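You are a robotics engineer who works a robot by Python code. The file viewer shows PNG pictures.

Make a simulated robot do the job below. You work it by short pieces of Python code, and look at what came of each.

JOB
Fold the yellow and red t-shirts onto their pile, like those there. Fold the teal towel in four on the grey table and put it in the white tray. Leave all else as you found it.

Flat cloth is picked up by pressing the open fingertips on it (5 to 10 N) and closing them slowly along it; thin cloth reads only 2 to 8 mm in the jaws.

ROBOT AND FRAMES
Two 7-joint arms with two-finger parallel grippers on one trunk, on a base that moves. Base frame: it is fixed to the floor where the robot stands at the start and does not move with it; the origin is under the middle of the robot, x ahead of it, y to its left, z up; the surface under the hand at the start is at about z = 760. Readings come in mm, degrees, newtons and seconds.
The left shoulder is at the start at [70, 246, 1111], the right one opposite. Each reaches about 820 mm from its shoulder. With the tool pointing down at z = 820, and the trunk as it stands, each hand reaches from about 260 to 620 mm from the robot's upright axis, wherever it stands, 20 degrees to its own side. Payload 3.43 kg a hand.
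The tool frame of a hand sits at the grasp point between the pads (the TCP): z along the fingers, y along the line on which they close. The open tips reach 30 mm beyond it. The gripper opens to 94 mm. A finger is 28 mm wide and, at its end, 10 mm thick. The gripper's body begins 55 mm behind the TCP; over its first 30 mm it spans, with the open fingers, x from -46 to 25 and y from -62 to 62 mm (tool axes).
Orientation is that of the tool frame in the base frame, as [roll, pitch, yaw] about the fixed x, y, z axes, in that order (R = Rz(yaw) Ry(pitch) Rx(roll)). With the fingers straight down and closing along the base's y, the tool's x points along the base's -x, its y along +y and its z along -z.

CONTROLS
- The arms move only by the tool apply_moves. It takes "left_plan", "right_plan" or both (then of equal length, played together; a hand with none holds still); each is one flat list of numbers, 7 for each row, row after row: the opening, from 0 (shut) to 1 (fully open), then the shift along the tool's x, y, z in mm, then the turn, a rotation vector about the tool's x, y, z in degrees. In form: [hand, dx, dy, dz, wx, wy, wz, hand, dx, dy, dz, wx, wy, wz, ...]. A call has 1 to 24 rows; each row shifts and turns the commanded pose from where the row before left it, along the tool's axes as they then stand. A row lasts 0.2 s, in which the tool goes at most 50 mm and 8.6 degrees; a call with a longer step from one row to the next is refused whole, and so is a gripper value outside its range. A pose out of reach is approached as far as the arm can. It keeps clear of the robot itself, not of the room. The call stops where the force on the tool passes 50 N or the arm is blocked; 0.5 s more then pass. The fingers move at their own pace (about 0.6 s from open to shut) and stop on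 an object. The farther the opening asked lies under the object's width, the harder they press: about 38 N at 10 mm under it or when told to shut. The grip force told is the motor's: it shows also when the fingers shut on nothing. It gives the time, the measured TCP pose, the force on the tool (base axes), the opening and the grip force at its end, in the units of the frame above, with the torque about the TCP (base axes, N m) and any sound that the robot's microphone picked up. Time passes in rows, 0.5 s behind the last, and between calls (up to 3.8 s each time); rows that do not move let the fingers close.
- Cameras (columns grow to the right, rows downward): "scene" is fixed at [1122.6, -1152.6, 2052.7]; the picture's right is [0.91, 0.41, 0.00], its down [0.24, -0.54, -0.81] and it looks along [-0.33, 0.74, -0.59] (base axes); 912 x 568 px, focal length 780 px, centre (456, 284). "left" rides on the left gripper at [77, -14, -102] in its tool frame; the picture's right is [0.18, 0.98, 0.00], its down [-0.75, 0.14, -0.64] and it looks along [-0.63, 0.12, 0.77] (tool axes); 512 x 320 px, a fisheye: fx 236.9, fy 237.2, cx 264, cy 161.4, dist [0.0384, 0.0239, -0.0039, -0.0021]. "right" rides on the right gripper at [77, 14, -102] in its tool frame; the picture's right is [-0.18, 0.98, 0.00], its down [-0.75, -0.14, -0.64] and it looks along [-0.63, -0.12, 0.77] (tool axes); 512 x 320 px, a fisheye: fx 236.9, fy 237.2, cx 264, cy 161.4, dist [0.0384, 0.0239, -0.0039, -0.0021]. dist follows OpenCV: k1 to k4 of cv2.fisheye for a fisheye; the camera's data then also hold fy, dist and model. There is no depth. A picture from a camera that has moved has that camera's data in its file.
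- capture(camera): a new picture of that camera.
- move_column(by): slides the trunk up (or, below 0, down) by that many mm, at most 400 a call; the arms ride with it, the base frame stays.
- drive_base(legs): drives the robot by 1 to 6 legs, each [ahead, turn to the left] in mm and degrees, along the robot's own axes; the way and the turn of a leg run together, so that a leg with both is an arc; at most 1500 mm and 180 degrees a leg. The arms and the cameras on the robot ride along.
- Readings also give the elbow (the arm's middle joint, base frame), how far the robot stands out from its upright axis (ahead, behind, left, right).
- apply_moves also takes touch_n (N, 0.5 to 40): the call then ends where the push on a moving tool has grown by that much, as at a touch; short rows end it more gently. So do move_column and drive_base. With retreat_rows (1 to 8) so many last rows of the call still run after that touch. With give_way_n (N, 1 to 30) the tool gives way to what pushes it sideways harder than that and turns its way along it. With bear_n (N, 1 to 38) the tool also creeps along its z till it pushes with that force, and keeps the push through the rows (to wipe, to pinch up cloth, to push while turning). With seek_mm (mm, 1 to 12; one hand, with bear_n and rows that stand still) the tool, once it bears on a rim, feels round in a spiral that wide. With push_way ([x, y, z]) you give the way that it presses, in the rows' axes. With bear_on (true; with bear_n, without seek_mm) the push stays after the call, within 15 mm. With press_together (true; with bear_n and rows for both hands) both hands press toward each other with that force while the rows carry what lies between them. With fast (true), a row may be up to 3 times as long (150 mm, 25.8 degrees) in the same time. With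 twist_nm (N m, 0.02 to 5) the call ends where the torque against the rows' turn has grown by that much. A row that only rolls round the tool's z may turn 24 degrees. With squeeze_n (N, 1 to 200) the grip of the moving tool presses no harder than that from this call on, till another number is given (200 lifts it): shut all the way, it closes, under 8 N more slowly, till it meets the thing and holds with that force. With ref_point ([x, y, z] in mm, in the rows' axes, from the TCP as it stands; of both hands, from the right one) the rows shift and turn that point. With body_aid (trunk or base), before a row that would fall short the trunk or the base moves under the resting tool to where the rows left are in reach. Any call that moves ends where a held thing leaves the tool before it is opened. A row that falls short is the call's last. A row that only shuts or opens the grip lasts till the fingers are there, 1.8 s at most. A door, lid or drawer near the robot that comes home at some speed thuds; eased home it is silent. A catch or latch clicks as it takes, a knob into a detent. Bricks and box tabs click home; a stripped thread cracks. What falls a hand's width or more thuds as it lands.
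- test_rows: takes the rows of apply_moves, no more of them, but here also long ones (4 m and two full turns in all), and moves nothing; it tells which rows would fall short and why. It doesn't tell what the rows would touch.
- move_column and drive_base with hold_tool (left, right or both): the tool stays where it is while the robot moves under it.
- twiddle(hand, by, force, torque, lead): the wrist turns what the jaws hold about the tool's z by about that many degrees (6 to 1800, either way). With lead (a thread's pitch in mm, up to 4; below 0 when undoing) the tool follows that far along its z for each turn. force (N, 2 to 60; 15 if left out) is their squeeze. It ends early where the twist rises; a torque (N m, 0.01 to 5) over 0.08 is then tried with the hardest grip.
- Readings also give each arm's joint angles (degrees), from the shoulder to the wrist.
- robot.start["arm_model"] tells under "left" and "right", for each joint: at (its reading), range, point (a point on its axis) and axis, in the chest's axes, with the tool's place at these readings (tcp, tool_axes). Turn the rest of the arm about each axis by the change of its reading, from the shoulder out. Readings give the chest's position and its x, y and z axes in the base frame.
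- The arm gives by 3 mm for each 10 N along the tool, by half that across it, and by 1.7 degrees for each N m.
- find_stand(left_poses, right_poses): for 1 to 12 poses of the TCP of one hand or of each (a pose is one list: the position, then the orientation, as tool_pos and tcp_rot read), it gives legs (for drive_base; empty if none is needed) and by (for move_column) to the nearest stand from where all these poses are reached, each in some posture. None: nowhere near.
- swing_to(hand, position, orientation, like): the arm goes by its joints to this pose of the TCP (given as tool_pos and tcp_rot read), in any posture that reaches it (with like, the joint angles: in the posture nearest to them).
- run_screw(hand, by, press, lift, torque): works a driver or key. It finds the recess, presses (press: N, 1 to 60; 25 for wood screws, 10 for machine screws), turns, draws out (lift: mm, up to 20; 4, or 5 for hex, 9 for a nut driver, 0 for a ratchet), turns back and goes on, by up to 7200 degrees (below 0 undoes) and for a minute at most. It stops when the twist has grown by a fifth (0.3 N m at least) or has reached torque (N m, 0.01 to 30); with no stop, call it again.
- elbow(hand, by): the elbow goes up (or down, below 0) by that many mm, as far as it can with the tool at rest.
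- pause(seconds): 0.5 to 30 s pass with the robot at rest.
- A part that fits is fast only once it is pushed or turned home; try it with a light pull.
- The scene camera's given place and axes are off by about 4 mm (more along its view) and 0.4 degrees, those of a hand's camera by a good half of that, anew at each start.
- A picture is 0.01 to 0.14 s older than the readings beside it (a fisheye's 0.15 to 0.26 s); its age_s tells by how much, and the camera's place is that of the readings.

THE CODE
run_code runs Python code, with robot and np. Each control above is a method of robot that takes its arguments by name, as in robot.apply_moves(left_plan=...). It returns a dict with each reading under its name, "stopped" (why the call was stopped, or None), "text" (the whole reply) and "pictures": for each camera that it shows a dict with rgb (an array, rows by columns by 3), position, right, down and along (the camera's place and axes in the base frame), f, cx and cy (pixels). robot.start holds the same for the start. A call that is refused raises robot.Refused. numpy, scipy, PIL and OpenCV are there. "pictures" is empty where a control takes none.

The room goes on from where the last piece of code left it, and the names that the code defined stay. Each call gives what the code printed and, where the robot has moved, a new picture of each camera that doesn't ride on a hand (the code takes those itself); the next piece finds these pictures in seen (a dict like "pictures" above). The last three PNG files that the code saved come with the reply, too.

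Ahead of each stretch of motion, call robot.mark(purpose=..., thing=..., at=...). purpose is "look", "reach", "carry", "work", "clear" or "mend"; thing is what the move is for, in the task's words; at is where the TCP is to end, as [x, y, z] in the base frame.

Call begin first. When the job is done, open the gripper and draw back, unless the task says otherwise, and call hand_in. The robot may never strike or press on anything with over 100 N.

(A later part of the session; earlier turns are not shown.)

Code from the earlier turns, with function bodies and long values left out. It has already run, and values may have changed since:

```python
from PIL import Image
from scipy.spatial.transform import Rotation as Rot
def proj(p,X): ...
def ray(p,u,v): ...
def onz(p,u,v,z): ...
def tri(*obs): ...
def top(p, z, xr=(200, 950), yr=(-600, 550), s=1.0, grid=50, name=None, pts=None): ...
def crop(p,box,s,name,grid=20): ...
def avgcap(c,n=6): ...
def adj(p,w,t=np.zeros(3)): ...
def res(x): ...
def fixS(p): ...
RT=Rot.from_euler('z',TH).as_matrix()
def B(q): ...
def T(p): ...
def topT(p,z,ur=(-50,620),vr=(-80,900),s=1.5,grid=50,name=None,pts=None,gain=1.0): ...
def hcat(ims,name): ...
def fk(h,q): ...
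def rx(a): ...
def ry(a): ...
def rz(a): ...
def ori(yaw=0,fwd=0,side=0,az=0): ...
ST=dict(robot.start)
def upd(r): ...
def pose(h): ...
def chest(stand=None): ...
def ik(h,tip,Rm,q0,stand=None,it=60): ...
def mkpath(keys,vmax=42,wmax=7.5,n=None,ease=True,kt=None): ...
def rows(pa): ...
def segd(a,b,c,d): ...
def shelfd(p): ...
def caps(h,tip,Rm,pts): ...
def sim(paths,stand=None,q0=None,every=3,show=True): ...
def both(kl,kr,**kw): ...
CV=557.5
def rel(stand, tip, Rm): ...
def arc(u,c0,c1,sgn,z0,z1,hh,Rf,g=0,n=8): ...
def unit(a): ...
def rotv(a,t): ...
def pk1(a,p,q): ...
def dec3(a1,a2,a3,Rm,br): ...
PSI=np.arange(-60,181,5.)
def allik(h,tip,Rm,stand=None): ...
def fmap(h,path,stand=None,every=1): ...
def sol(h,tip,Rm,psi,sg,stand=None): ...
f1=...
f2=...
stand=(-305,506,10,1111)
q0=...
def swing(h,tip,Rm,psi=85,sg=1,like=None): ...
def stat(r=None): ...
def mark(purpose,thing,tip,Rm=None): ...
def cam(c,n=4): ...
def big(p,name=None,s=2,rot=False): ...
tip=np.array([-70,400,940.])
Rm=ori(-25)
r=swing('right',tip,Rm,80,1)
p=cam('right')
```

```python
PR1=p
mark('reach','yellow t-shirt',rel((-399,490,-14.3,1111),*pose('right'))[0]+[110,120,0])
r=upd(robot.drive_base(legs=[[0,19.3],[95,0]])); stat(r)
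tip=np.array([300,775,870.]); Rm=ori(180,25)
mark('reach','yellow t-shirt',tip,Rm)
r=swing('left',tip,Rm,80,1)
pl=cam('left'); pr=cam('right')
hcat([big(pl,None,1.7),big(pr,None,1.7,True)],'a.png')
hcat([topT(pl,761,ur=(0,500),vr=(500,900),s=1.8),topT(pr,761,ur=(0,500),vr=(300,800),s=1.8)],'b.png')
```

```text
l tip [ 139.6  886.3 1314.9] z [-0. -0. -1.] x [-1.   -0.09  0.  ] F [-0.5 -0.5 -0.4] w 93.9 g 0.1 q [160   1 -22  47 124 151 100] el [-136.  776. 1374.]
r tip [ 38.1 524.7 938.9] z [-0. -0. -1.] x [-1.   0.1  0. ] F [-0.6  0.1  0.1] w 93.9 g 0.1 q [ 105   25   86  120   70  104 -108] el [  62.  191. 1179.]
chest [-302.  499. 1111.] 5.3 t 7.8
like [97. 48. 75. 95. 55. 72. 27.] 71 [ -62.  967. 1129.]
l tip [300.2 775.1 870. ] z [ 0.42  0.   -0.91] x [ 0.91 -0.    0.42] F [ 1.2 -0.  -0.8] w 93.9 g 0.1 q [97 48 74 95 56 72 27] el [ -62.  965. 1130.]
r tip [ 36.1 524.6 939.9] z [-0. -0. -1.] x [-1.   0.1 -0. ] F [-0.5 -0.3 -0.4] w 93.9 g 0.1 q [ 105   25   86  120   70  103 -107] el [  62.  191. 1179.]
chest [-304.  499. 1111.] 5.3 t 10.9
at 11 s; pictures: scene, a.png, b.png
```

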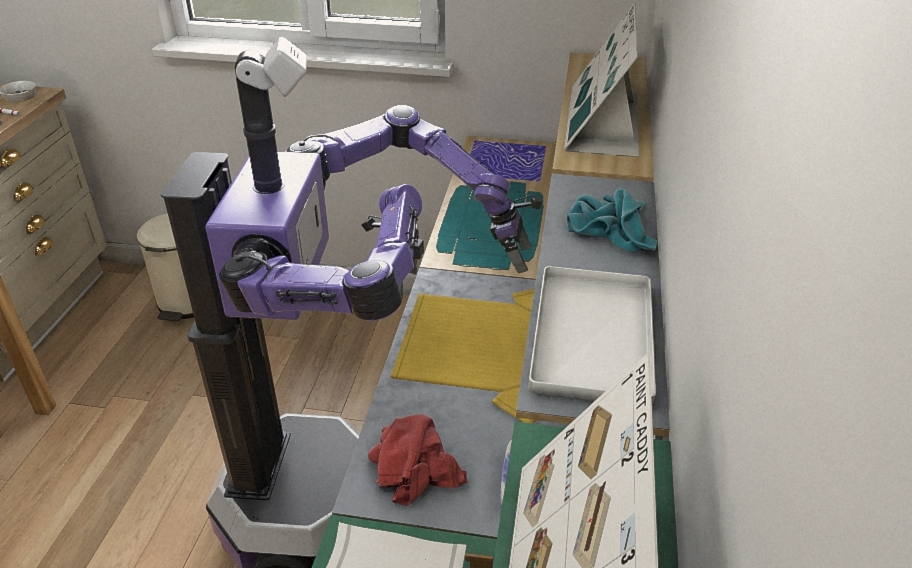

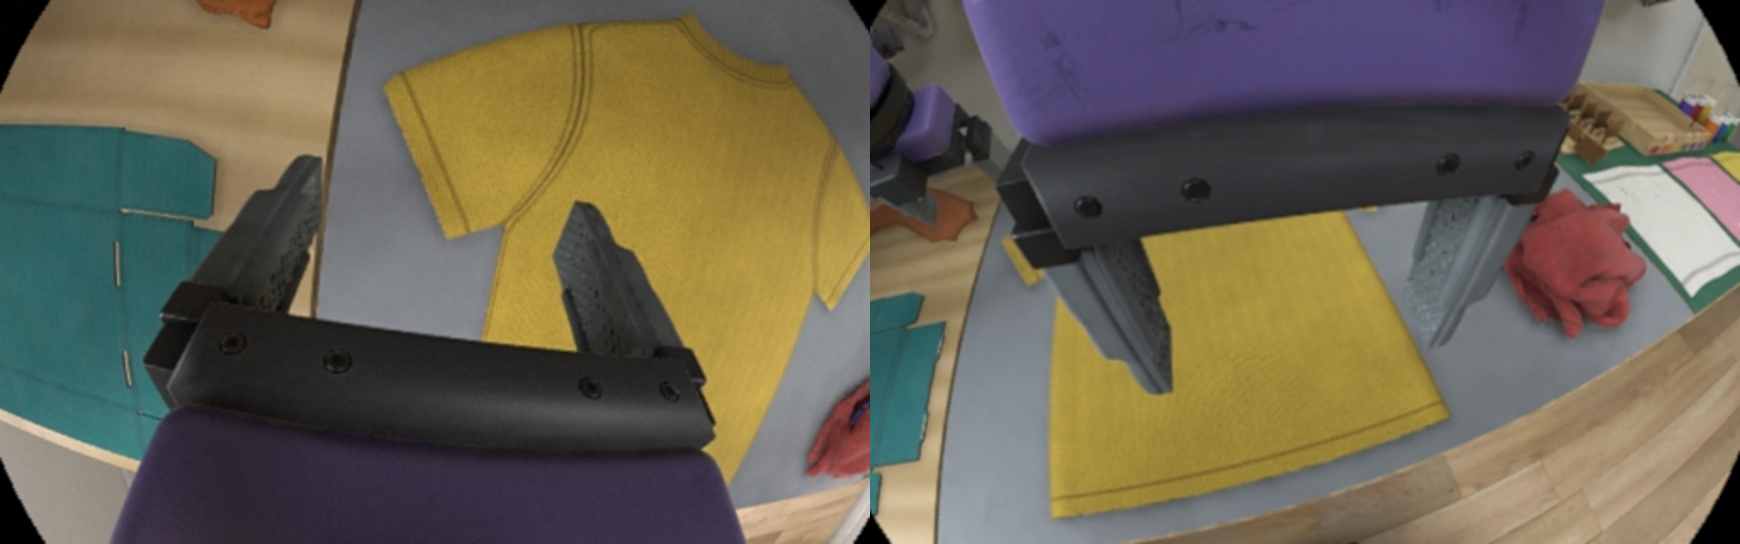

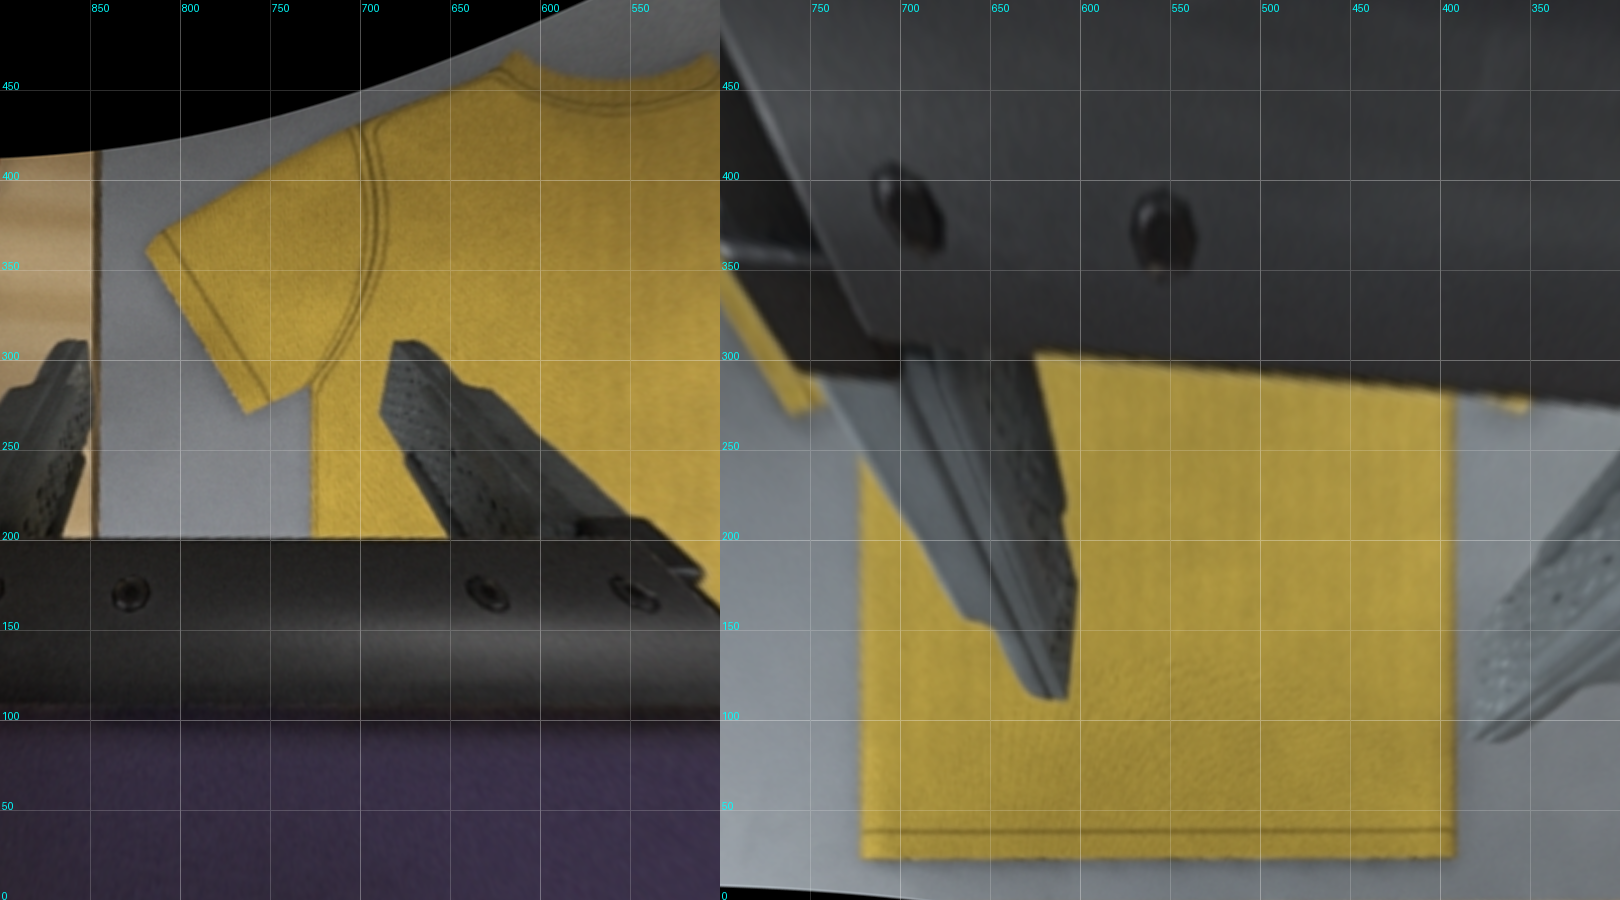

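```python
def play(paths,check=True,**kw):
    rw={h:rows(p) for h,p in paths.items()}
    n=max(len(r) for r in rw.values())//7
    for h in rw: rw[h]+=[rw[h][-7],0,0,0,0,0,0]*(n-len(rw[h])//7)
    k=int(np.ceil(n/24)); m=int(np.ceil(n/k))
    for i in range(0,n,m):
        a={h+'_plan':rw[h][7*i:7*(i+m)] for h in rw}
        if check:
            t=robot.test_rows(**a)['text']
            if 'fall short' in t and 'would fall short' in t: print('NOT RUN',i,t); return None
        r=upd(robot.apply_moves(**a,**kw))
        if r['stopped']: break
    stat(r); return r
def cur(h,g=None): return pose(h)+((ST[h+'_width'] if g is None else g),)
pa=both([cur('left'),([345,770,810],ori(180,25),40),([354,770,777],ori(180,25),40)],[cur('right'),([54,690,830],ori(-85),44),([56,708,771],ori(-90),40)])
sim(pa)
mark('reach','yellow t-shirt',[56,708,762])
r=play(pa)
if r:
    r=upd(robot.apply_moves(left_plan=[40/94,0,0,0,0,0,0]*5,right_plan=[40/94,0,0,0,0,0,0]*5,bear_n=7)); stat(r); print(r['text'][:600])
    pl=cam('left'); pr=cam('right')
    hcat([big(pl,None,1.7),big(pr,None,1.7)],'a.png')
```

```text
0 l e0 q[97 48 74 95 55 72 27] el[ -63  966 1129] sh40 | r e0 q[ 105   25   86  120   70  103 -107] el[  62  191 1179] sh242 | arms 167
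 3 l e0 q[95 45 75 90 56 70 26] el[ -51  955 1122] sh47 | r e0 q[102  17  87 112  68 104 -90] el[  71  232 1171] sh231 | arms 137
 6 l e0 q[92 41 75 84 57 67 26] el[ -38  941 1110] sh45 | r e0 q[ 97   6  87 102  64 104 -66] el[  76  284 1148] sh222 | arms 108
 9 l e0 q[88 38 75 78 57 64 25] el[ -28  929 1097] sh47 | r e0 q[ 91  -3  85  90  59 103 -43] el[  70  330 1112] sh223 | arms 67
12 l e0 q[85 36 75 74 58 61 25] el[ -22  919 1083] sh60 | r e0 q[ 81 -12  81  76  53  98 -27] el[  52  372 1063] sh228 | arms 34
13 l e0 q[85 36 75 73 58 60 25] el[ -22  918 1081] sh62 | r e0 q[ 79 -13  80  74  52  96 -26] el[  47  378 1052] sh233 | arms 32
{'err': 0, 'shelf': 40, 'arms': 32, 'table': 63}
l tip [353.9 769.4 776.6] z [ 0.42 -0.   -0.91] x [0.91 0.   0.42] F [ 0.5 -0.3  0.4] w 39.9 g 0.2 q [85 35 75 73 58 60 25] el [ -21.  918. 1082.]
r tip [ 56.2 707.8 770.4] z [-0. -0. -1.] x [ 0.  1. -0.] F [ 0.2 -0.3  0.5] w 40.2 g 0.0 q [ 79 -13  80  73  52  96 -26] el [  47.  378. 1052.]
chest [-304.  499. 1111.] 5.3 t 14.1
l tip [358.3 770.1 767.5] z [ 0.42  0.   -0.91] x [ 0.91 -0.    0.42] F [-0.7 -0.2  2.4] w 39.9 g 0.0 q [84 34 75 71 59 59 24] el [ -17.  912. 1076.]
r tip [ 56.2 708.2 762. ] z [-0. -0. -1.] x [ 0.  1. -0.] F [ 0.7 -1.9  6.2] w 40.2 g 0.1 q [ 78 -13  80  72  52  95 -26] el [  45.  380. 1048.]
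chest [-305.  498. 1111.] 5.3 t 15.7
time: 15.7
left_tool_pos: [652.8, 455.6, 794.7]
left_tcp_rot: [-180.0, -24.8, 14.3]
left_ft_force: [-0.6, -0.4, 2.4]
left_mean force: [0.49, -0.27, 0.6]
left_ft_torque: [0.03, 0.11, 0.04]
left_width: 39.9
left_gripper_force: 0.0
left_joint angles: [83.9, 34.0, 74.9, 70.6, 58.9, 59.2, 24.3]
left_elbow: [266.0, 503.0, 1076.0]
right_tool_pos: [387.6, 324.2, 792.0]
right_tcp_rot: [-179.9, 0.1, 104.3]
right_ft_force: [1.2, -1.7, 6.2]
right_mean force: [0.31, -0.67, 1.66]
right_ft_torque: [0.07, 0.06, 0.04]
right_width: 40.2
right_gripper_force: 0.1
right_joint angles: [77.8, -13.4, 79.6, 72.4, 52.2
at 16 s; pictures: scene, a.png
```

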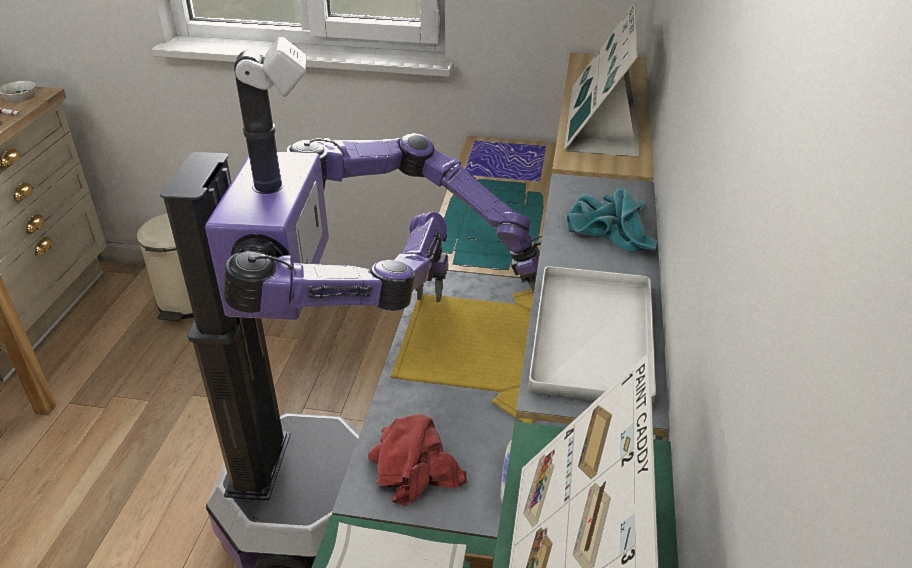

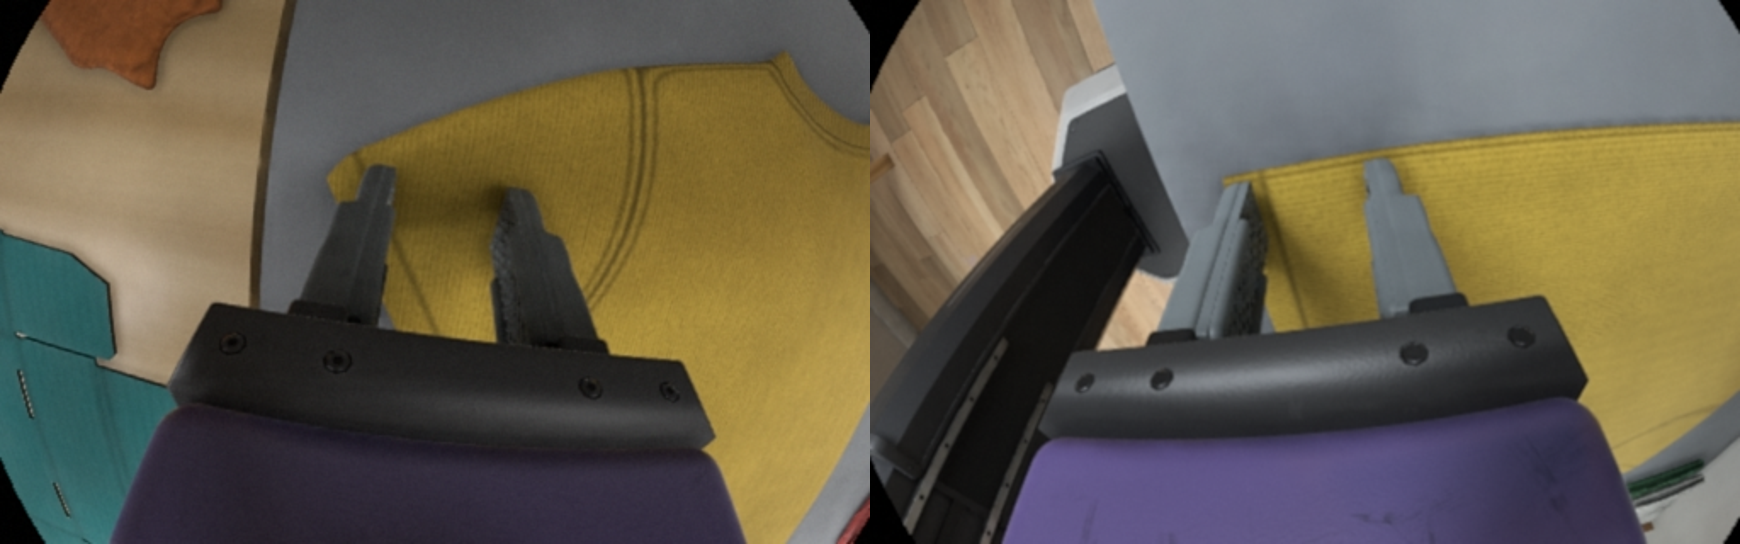

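```python
def pinch(sh,bear=7,wait=3,squeeze=None):
    # sh: {hand: total shift (table frame)}
    pl={}
    for h,d in sh.items():
        g=ST[h+'_width']; dt=pose(h)[1].T@np.asarray(d,float); r=[g/94,0,0,0,0,0,0]*wait
        gs=list(np.linspace(g,13,int(np.ceil((g-13)/6))+1)[1:])+[0]; prev=g
        for x in gs:
            xe=max(x,5); s=dt*(prev-xe)/(g-5); prev=xe
            r+=[float(x/94),float(s[0]),float(s[1]),float(s[2]),0,0,0]
        pl[h+'_plan']=r
    n=max(len(r) for r in pl.values())//7+1
    for k in pl: pl[k]+=[0,0,0,0,0,0,0]*(n-len(pl[k])//7)
    kw={'squeeze_n':squeeze} if squeeze else {}
    r=upd(robot.apply_moves(**pl,bear_n=bear,**kw)); stat(r); return r
def hands(name='a.png',s=1.7):
    global pl,pr
    pl=cam('left'); pr=cam('right'); hcat([big(pl,None,s),big(pr,None,s)],name)
mark('work','yellow t-shirt',[74,708,762])
r=pinch({'left':[0,-17,0],'right':[17,0,0]})
hands()
```

```text
l tip [359.7 754.  767.2] z [ 0.42 -0.   -0.91] x [0.91 0.   0.42] F [0.  2.1 6.5] w 2.7 g 38.2 q [84 32 75 70 58 59 26] el [ -12.  903. 1075.]
r tip [ 70.1 707.9 762.1] z [-0.01 -0.   -1.  ] x [-0.  1. -0.] F [-2.4 -0.1  6.6] w 4.8 g 5.3 q [ 78 -14  80  70  53  95 -28] el [  45.  381. 1049.]
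chest [-306.  498. 1111.] 5.3 t 18.0
at 18 s; pictures: scene, a.png
```

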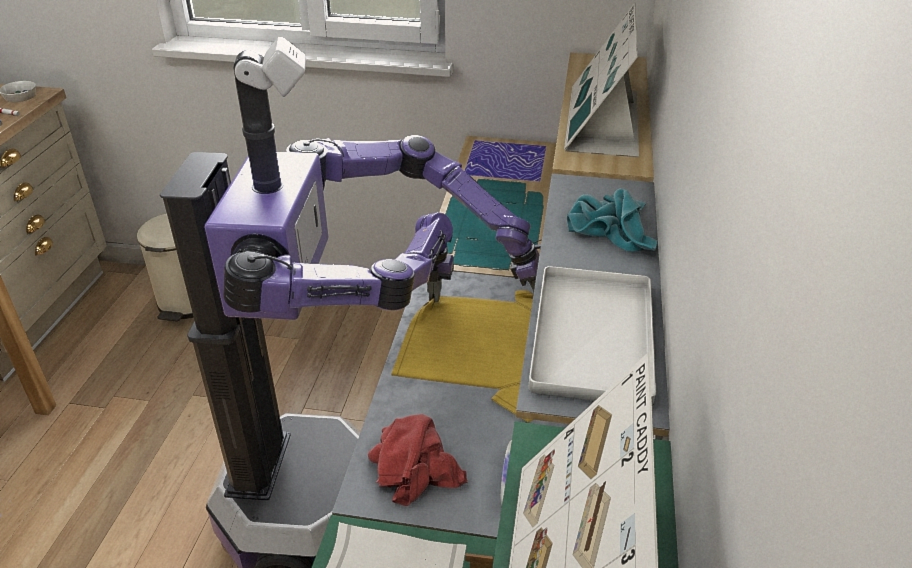

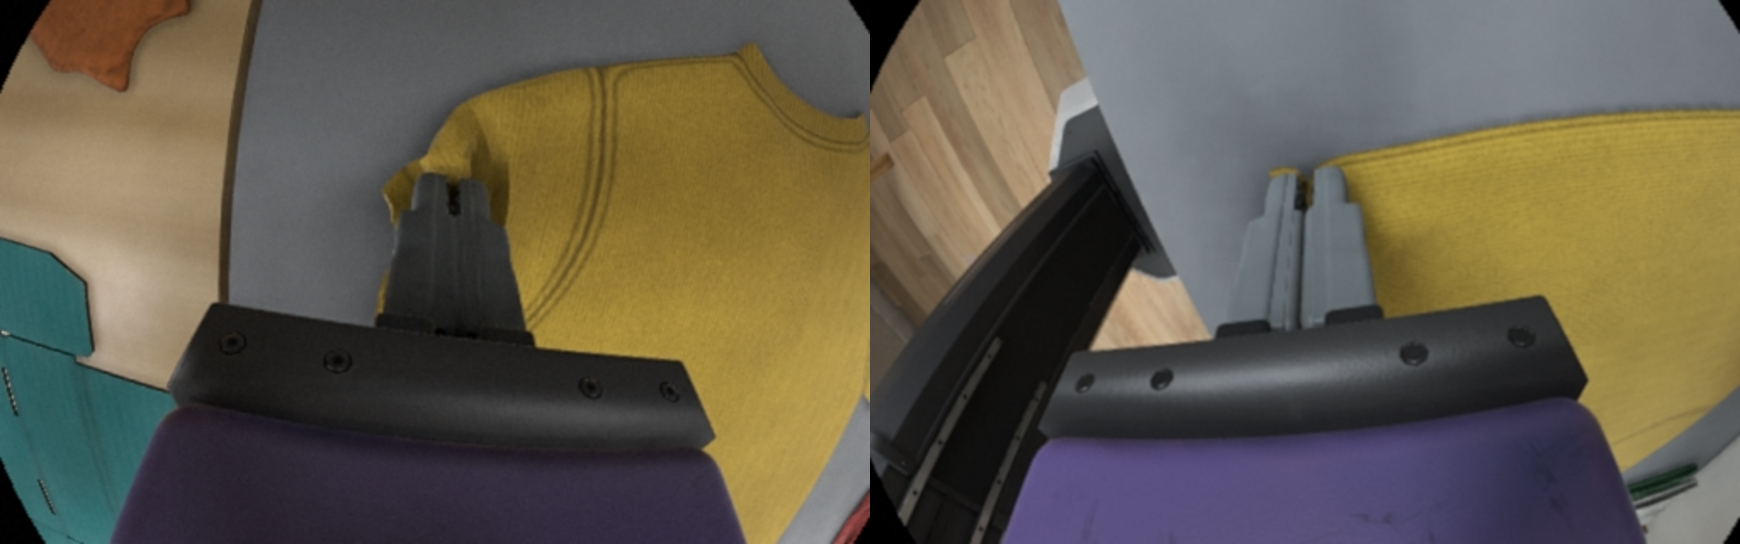

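```python
tl=pose('left')[0]; tr=pose('right')[0]
kl=arc(tl[0],tl[1]-CV,-10,1,tl[2],785,80,lambda s:ori(180,25+6*np.sin(np.pi*s)))
kr=arc(tr[0],tr[1]-CV,55,1,tr[2],790,36,lambda s:ori(-90,0,60*s))
pa=both(kl,kr,kt=range(9),vmax=30,wmax=6)
sim(pa)
mark('work','yellow t-shirt',*kl[-1][:2])
r=play(pa); hands()
```

```text
0 l e0 q[84 32 75 70 58 59 26] el[ -14  902 1076] sh66 | r e0 q[ 78 -14  80  70  53  95 -28] el[  44  380 1049] sh222 | arms 15
 3 l e0 q[89 34 75 78 54 63 31] el[ -17  910 1100] sh42 | r e0 q[ 76   0  86  87  51  86 -21] el[  63  317 1041] sh215 | arms 52
 6 l e0 q[93 25 75 79 50 68 39] el[   5  872 1117] sh35 | r e0 q[ 68  20  92 107  48  71 -17] el[  55  215 1009] sh216 | arms 63
 9 l e0 q[89 11 75 68 50 70 41] el[  27  803 1101] sh36 | r e0 q[ 55  36  98 116  53  50 -23] el[  6 131 971] sh232 | arms 79
12 l e0 q[84  4 75 57 53 69 38] el[  29  767 1074] sh52 | r e0 q[ 45  42 100 114  69  32 -37] el[-28 105 950] sh258 | arms 89
{'err': 0, 'shelf': 34, 'arms': 15, 'table': 35}
l tip [360.  546.2 780.6] z [ 0.42  0.   -0.91] x [ 0.91 -0.    0.42] F [ 0.5 -0.1  0.6] w 2.7 g 38.2 q [84  3 74 56 53 68 38] el [  31.  765. 1073.]
r tip [ 73.3 612.2 786.3] z [-0.    0.87 -0.5 ] x [-0.    0.5   0.87] F [-0.4 -1.9  1.1] w 4.5 g 5.0 q [ 45  42 100 114  70  32 -39] el [-27. 106. 949.]
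chest [-304.  499. 1111.] 5.3 t 21.2
at 21 s; pictures: scene, a.png
```

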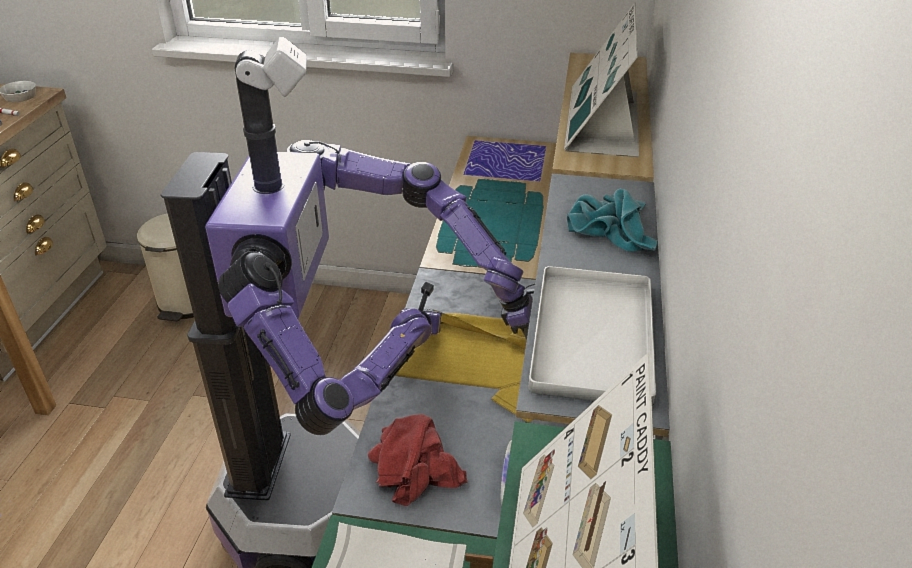

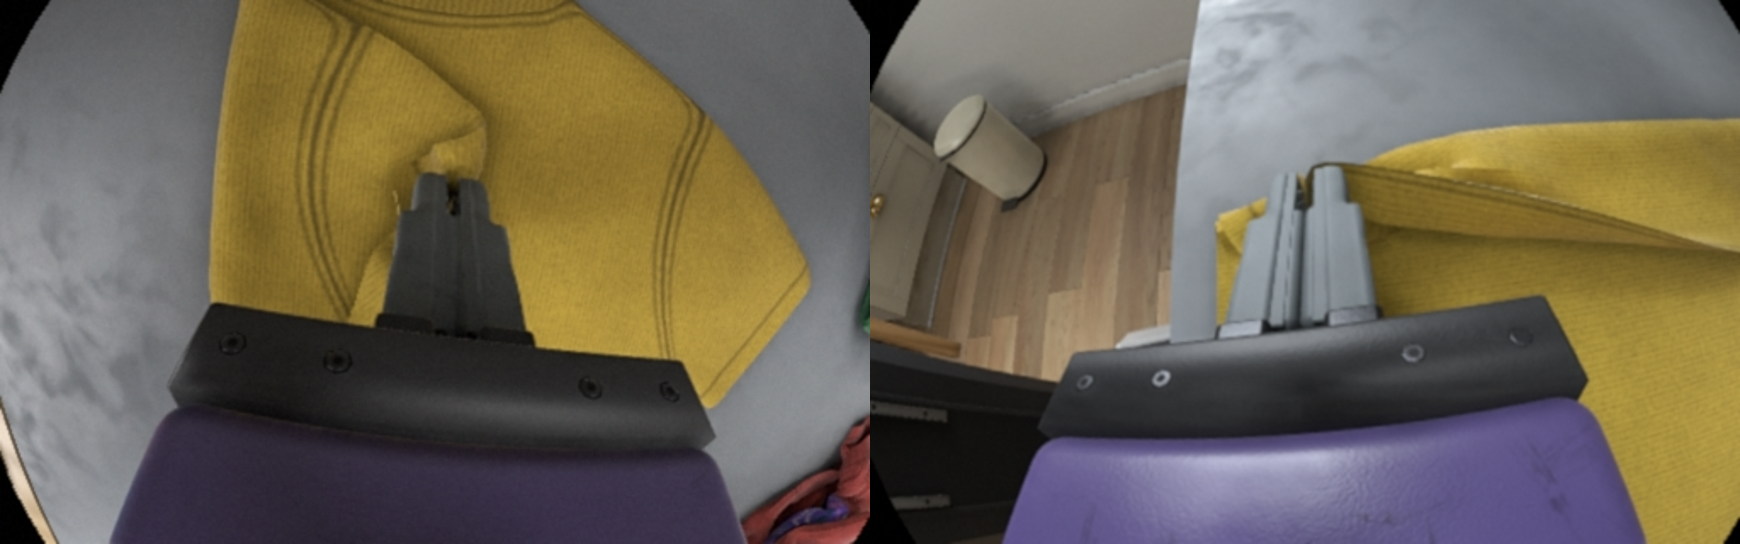

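```python
ps=cam('scene')
hcat([topT(pl,766,ur=(0,500),vr=(450,750),s=1.8),topT(pr,766,ur=(0,500),vr=(450,750),s=1.8),topT(ps,766,ur=(0,500),vr=(450,750),s=1.8)],'b.png')
crop(ps,(380,270,560,420),7,'c.png',0)
```

```text
at 21 s; pictures: b.png, c.png
```

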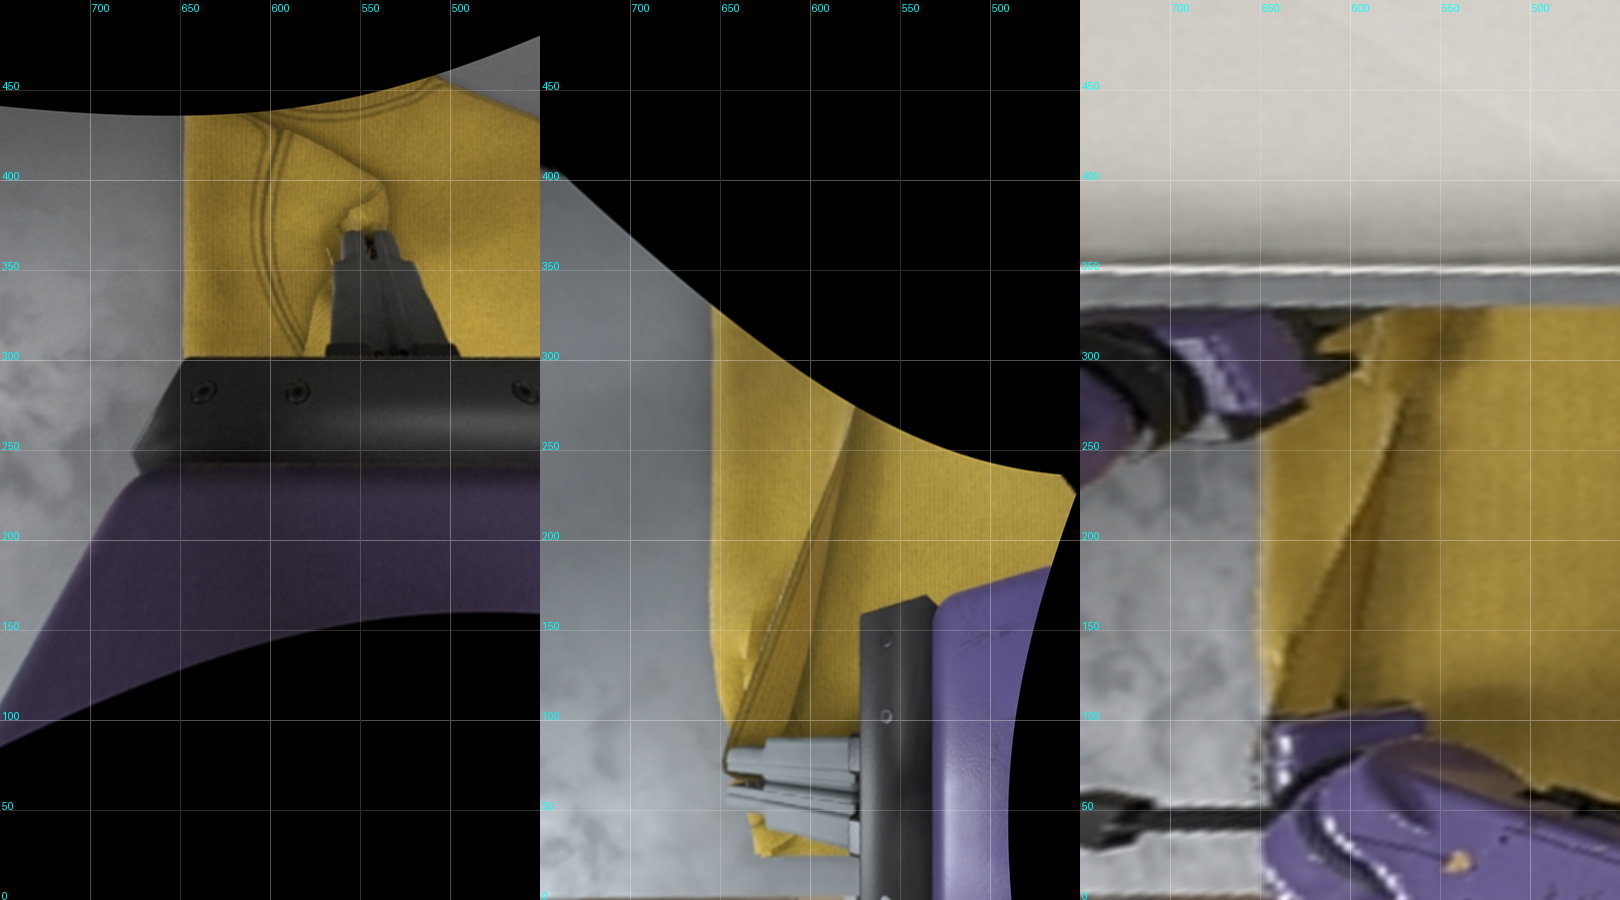

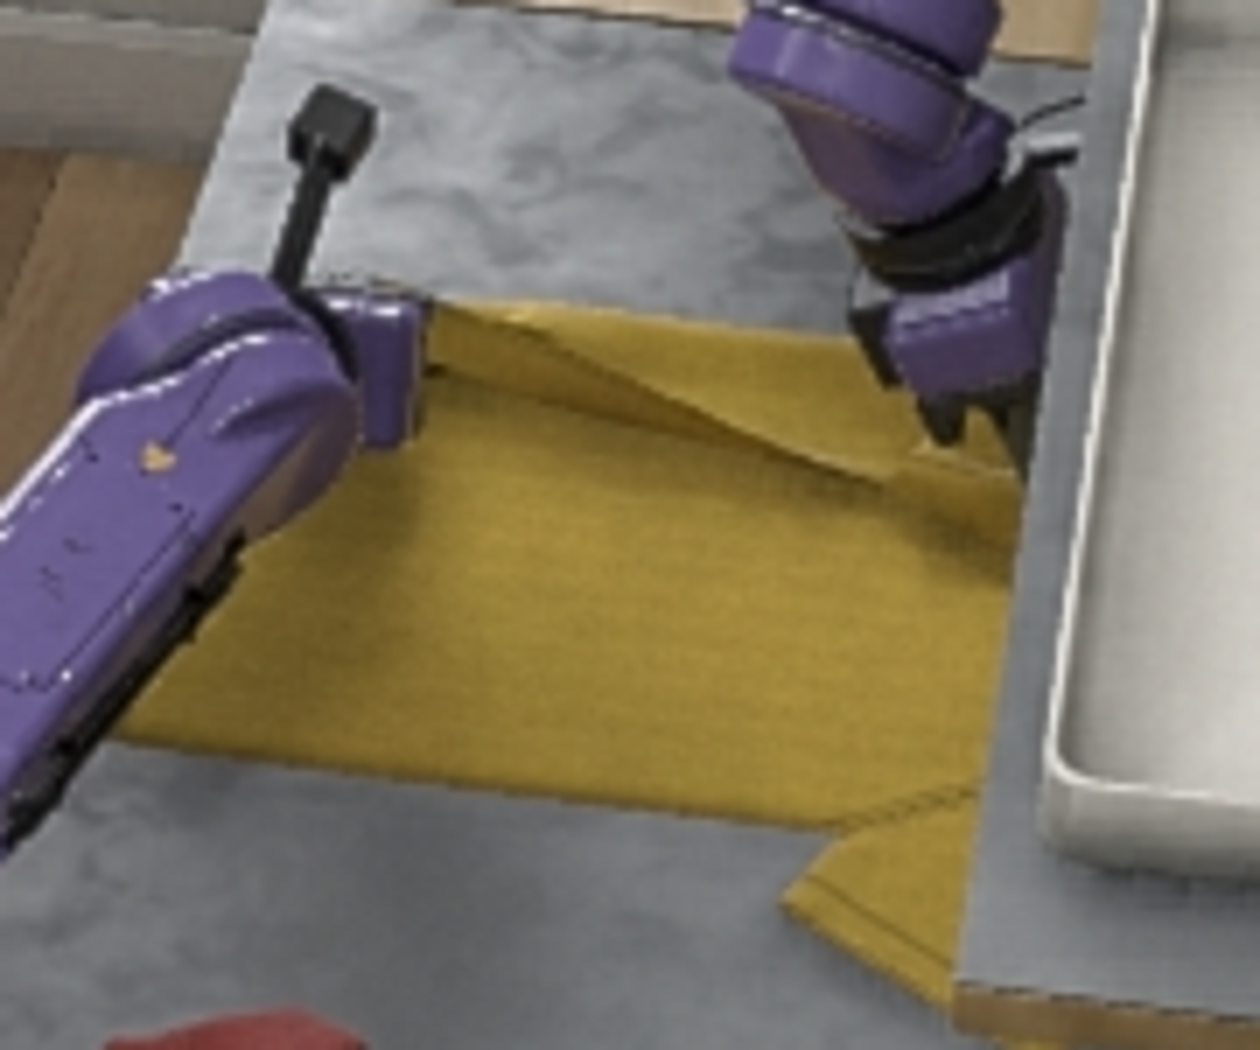

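```python
tl,Rl=pose('left'); tr,Rr=pose('right')
kl=[(tl,Rl,0),(tl+[0,-6,0],Rl,0),(tl+[0,-18,0],Rl,26),(tl+[0,-24,0],Rl,30),(tl+[0,-62,2],Rl,30),(tl+[-20,-85,40],Rl,30)]
kr=[(tr,Rr,0),(tr+[-3,-6,0],ori(-90,0,64),0),(tr+[-8,-10,0],ori(-90,0,66),22),(tr+[-10,-14,0],ori(-90,0,66),28),(tr+[-10,-50,6],ori(-90,0,62),28),(tr+[0,-100,45],ori(-90,0,50),30)]
pa={'left':mkpath(kl,n=11,kt=[0,1,3,5,8,11],ease=False),'right':mkpath(kr,n=11,kt=[0,1,3,5,8,11],ease=False)}
kl2=[kl[-1],([230,520,880],ori(150,12),40)]; kr2=[kr[-1],([150,370,860],ori(-115,8,20),40),([270,335,870],ori(-160,18),40)]
p2=both(kl2,kr2)
for h in pa: pa[h]+=p2[h][1:]
sim(pa)
mark('clear','yellow t-shirt',*kl2[-1][:2])
r=play(pa); hands()
ps=cam('scene')
hcat([topT(pl,766,ur=(0,500),vr=(400,700),s=1.8),topT(pr,766,ur=(0,500),vr=(280,700),s=1.8),topT(ps,766,ur=(0,500),vr=(400,700),s=1.8)],'b.png')
```

```text
0 l e0 q[84  3 74 56 53 68 38] el[  31  765 1073] sh55 | r e0 q[ 45  42 100 114  70  32 -39] el[-26 105 949] sh257 | arms 87
 3 l e0 q[84  0 75 53 54 69 38] el[  31  748 1071] sh55 | r e0 q[ 40  45 101 114  84  25 -53] el[-45  91 943] sh275 | arms 100
 6 l e0 q[83 -3 75 50 54 69 38] el[  30  733 1069] sh55 | r e0 q[ 41  47 101 116  82  26 -51] el[-48  82 950] sh274 | arms 96
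 9 l e0 q[ 83 -10  75  43  54  71  37] el[  25  697 1069] sh51 | r e0 q[ 46  55 101 123  77  33 -45] el[-53  53 982] sh254 | arms 78
12 l e0 q[88 -7 75 53 54 76 39] el[  30  712 1094] sh45 | r e0 q[ 55  63 102 129  73  47 -39] el[ -58   28 1025] sh218 | arms 62
15 l e0 q[92  0 75 65 57 79 33] el[  33  747 1113] sh53 | r e0 q[ 64  72 104 131  67  67 -29] el[ -80    4 1067] sh182 | arms 36
18 l e0 q[96  6 75 75 60 82 25] el[  32  777 1133] sh57 | r e0 q[ 71  67 103 124  54  84 -15] el[ -54   18 1073] sh131 | arms 45
21 l e0 q[99 10 75 83 63 86 17] el[  26  800 1151] sh61 | r e0 q[ 76  58 101 113  41  95   3] el[ -18   46 1073] sh70 | arms 52
23 l e0 q[101  12  75  86  65  87  13] el[  24  808 1158] sh66 | r e0 q[ 78  53 100 107  37  99   9] el[   1   66 1073] sh49 | arms 43
{'err': 0, 'shelf': 44, 'arms': 32, 'table': 22}
l tip [230.3 520.5 880.2] z [ 0.21 -0.01 -0.98] x [ 0.85 -0.5   0.19] F [ 0.5 -0.3 -0.6] w 39.0 g 0.0 q [101  12  75  86  65  87  14] el [  23.  810. 1159.]
r tip [268.4 334.6 870.2] z [ 0.31  0.   -0.95] x [0.89 0.34 0.29] F [-0.7  0.2 -0.1] w 40.5 g 0.1 q [ 77  53 101 107  36  99   9] el [   0.   65. 1071.]
chest [-304.  499. 1111.] 5.3 t 26.3
at 26 s; pictures: scene, a.png, b.png
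```

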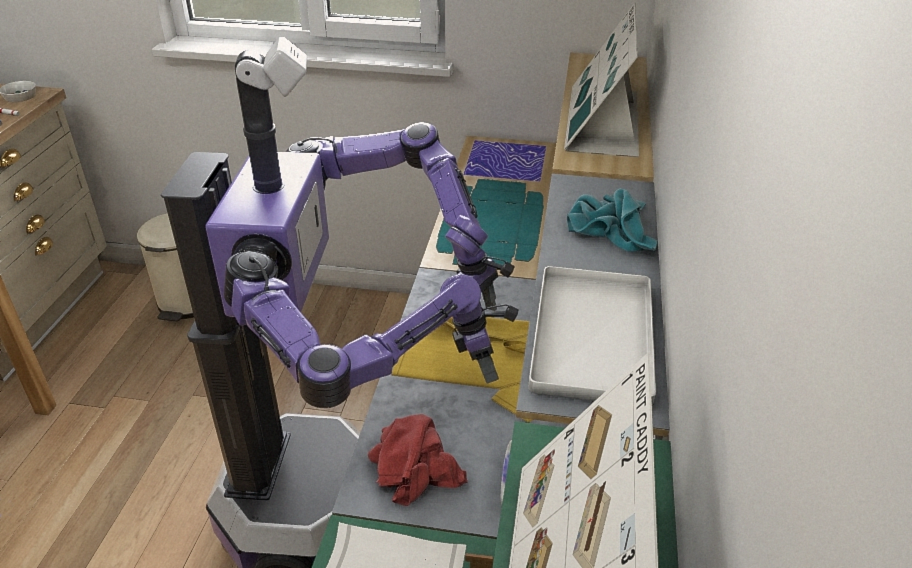

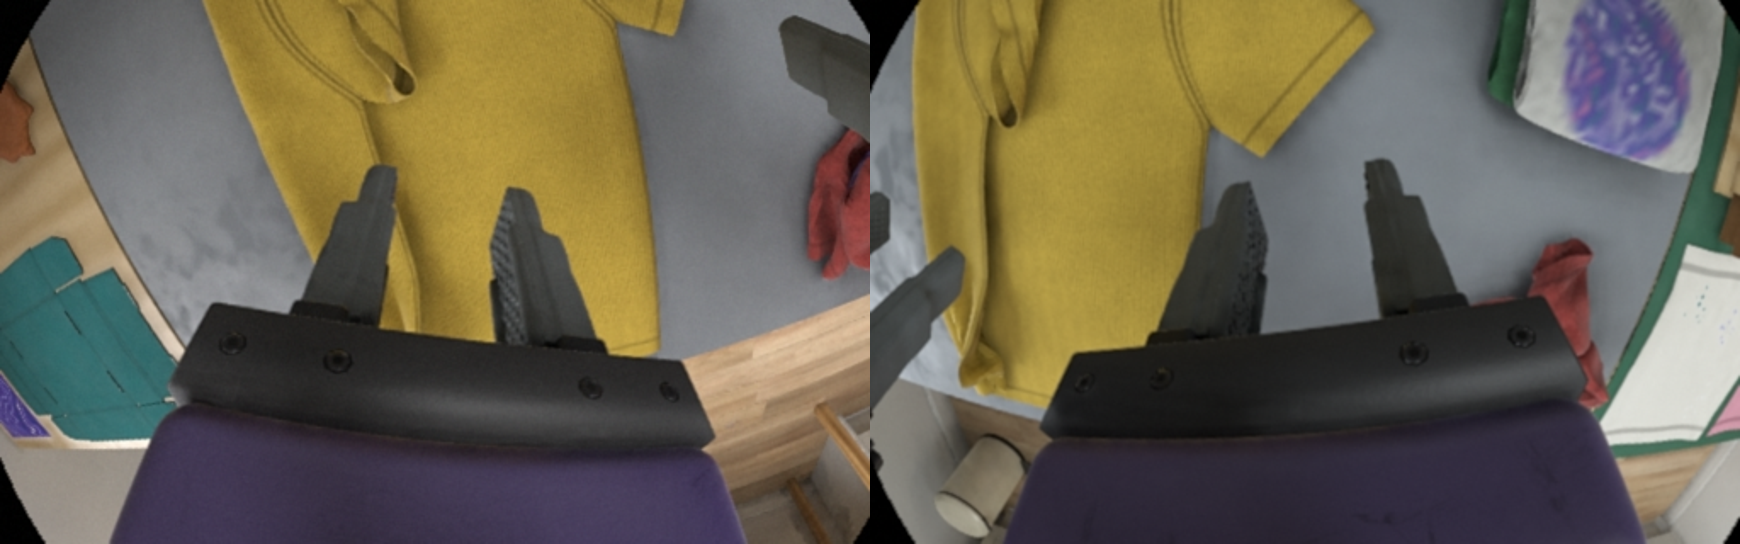

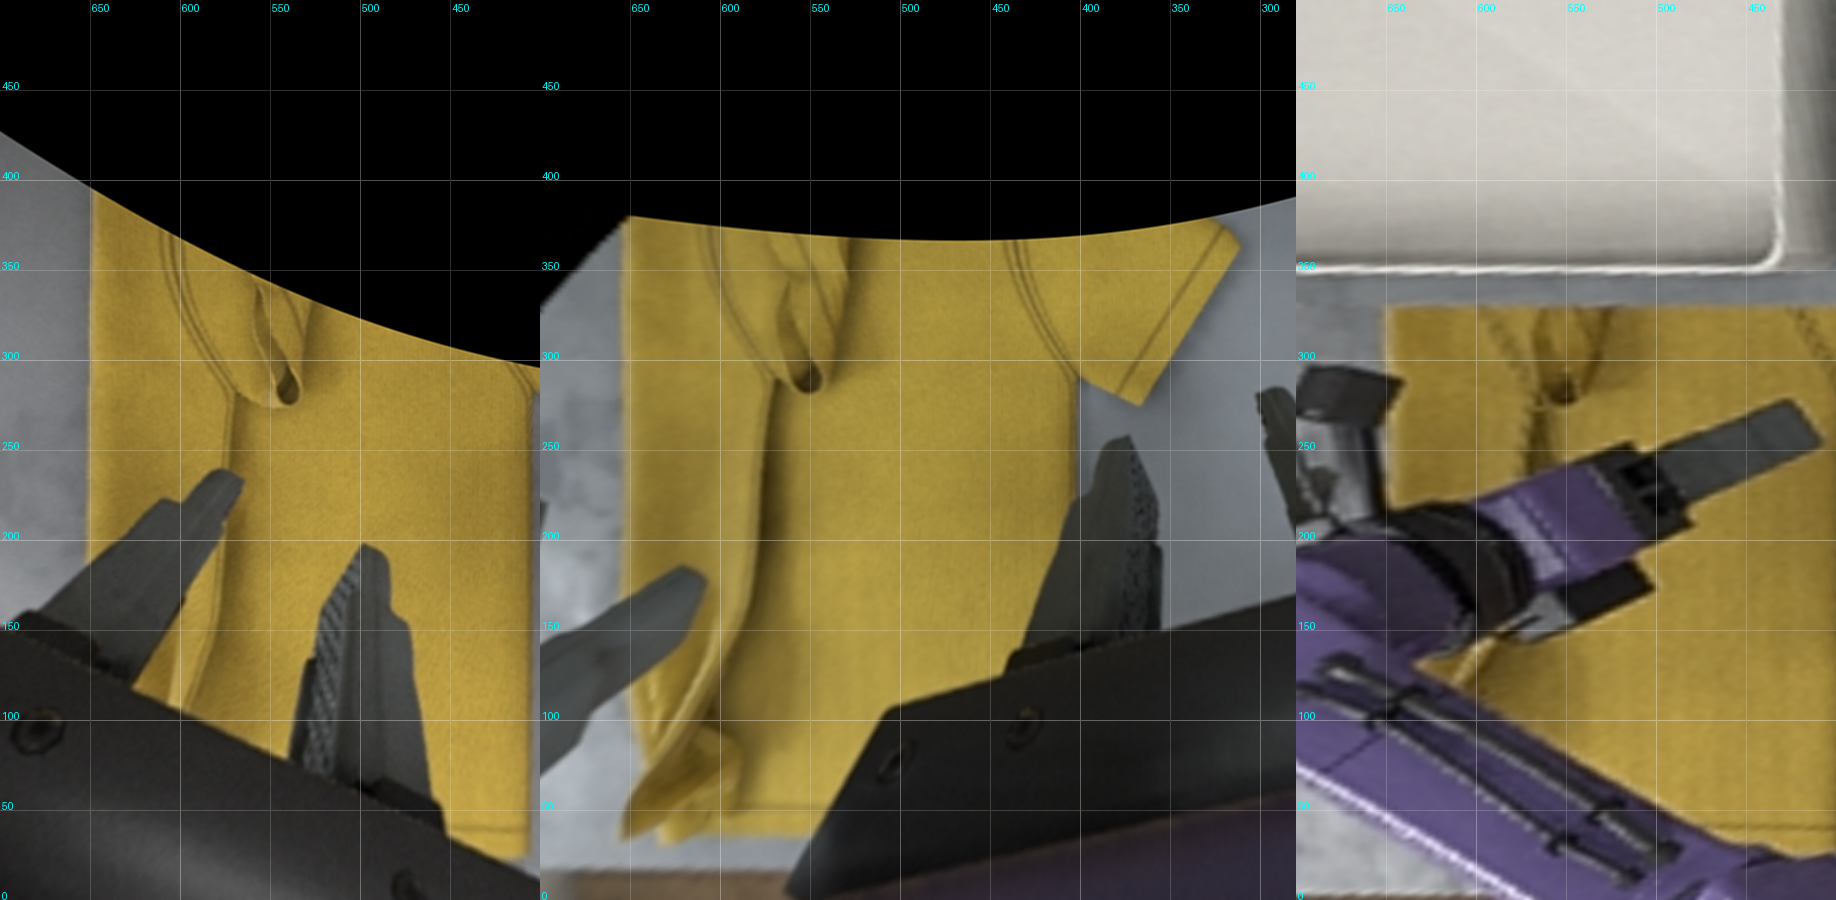

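```python
crop(pr,(0,100,140,260),7,'a.png',0)
crop(ps,(380,290,540,420),8,'c.png',0)
hcat([topT(pl,762,ur=(0,400),vr=(300,500),s=2.2),topT(pr,762,ur=(0,400),vr=(280,500),s=2.2),topT(ps,762,ur=(0,400),vr=(280,500),s=2.2)],'b.png')
```

```text
at 26 s; pictures: a.png, c.png, b.png
```

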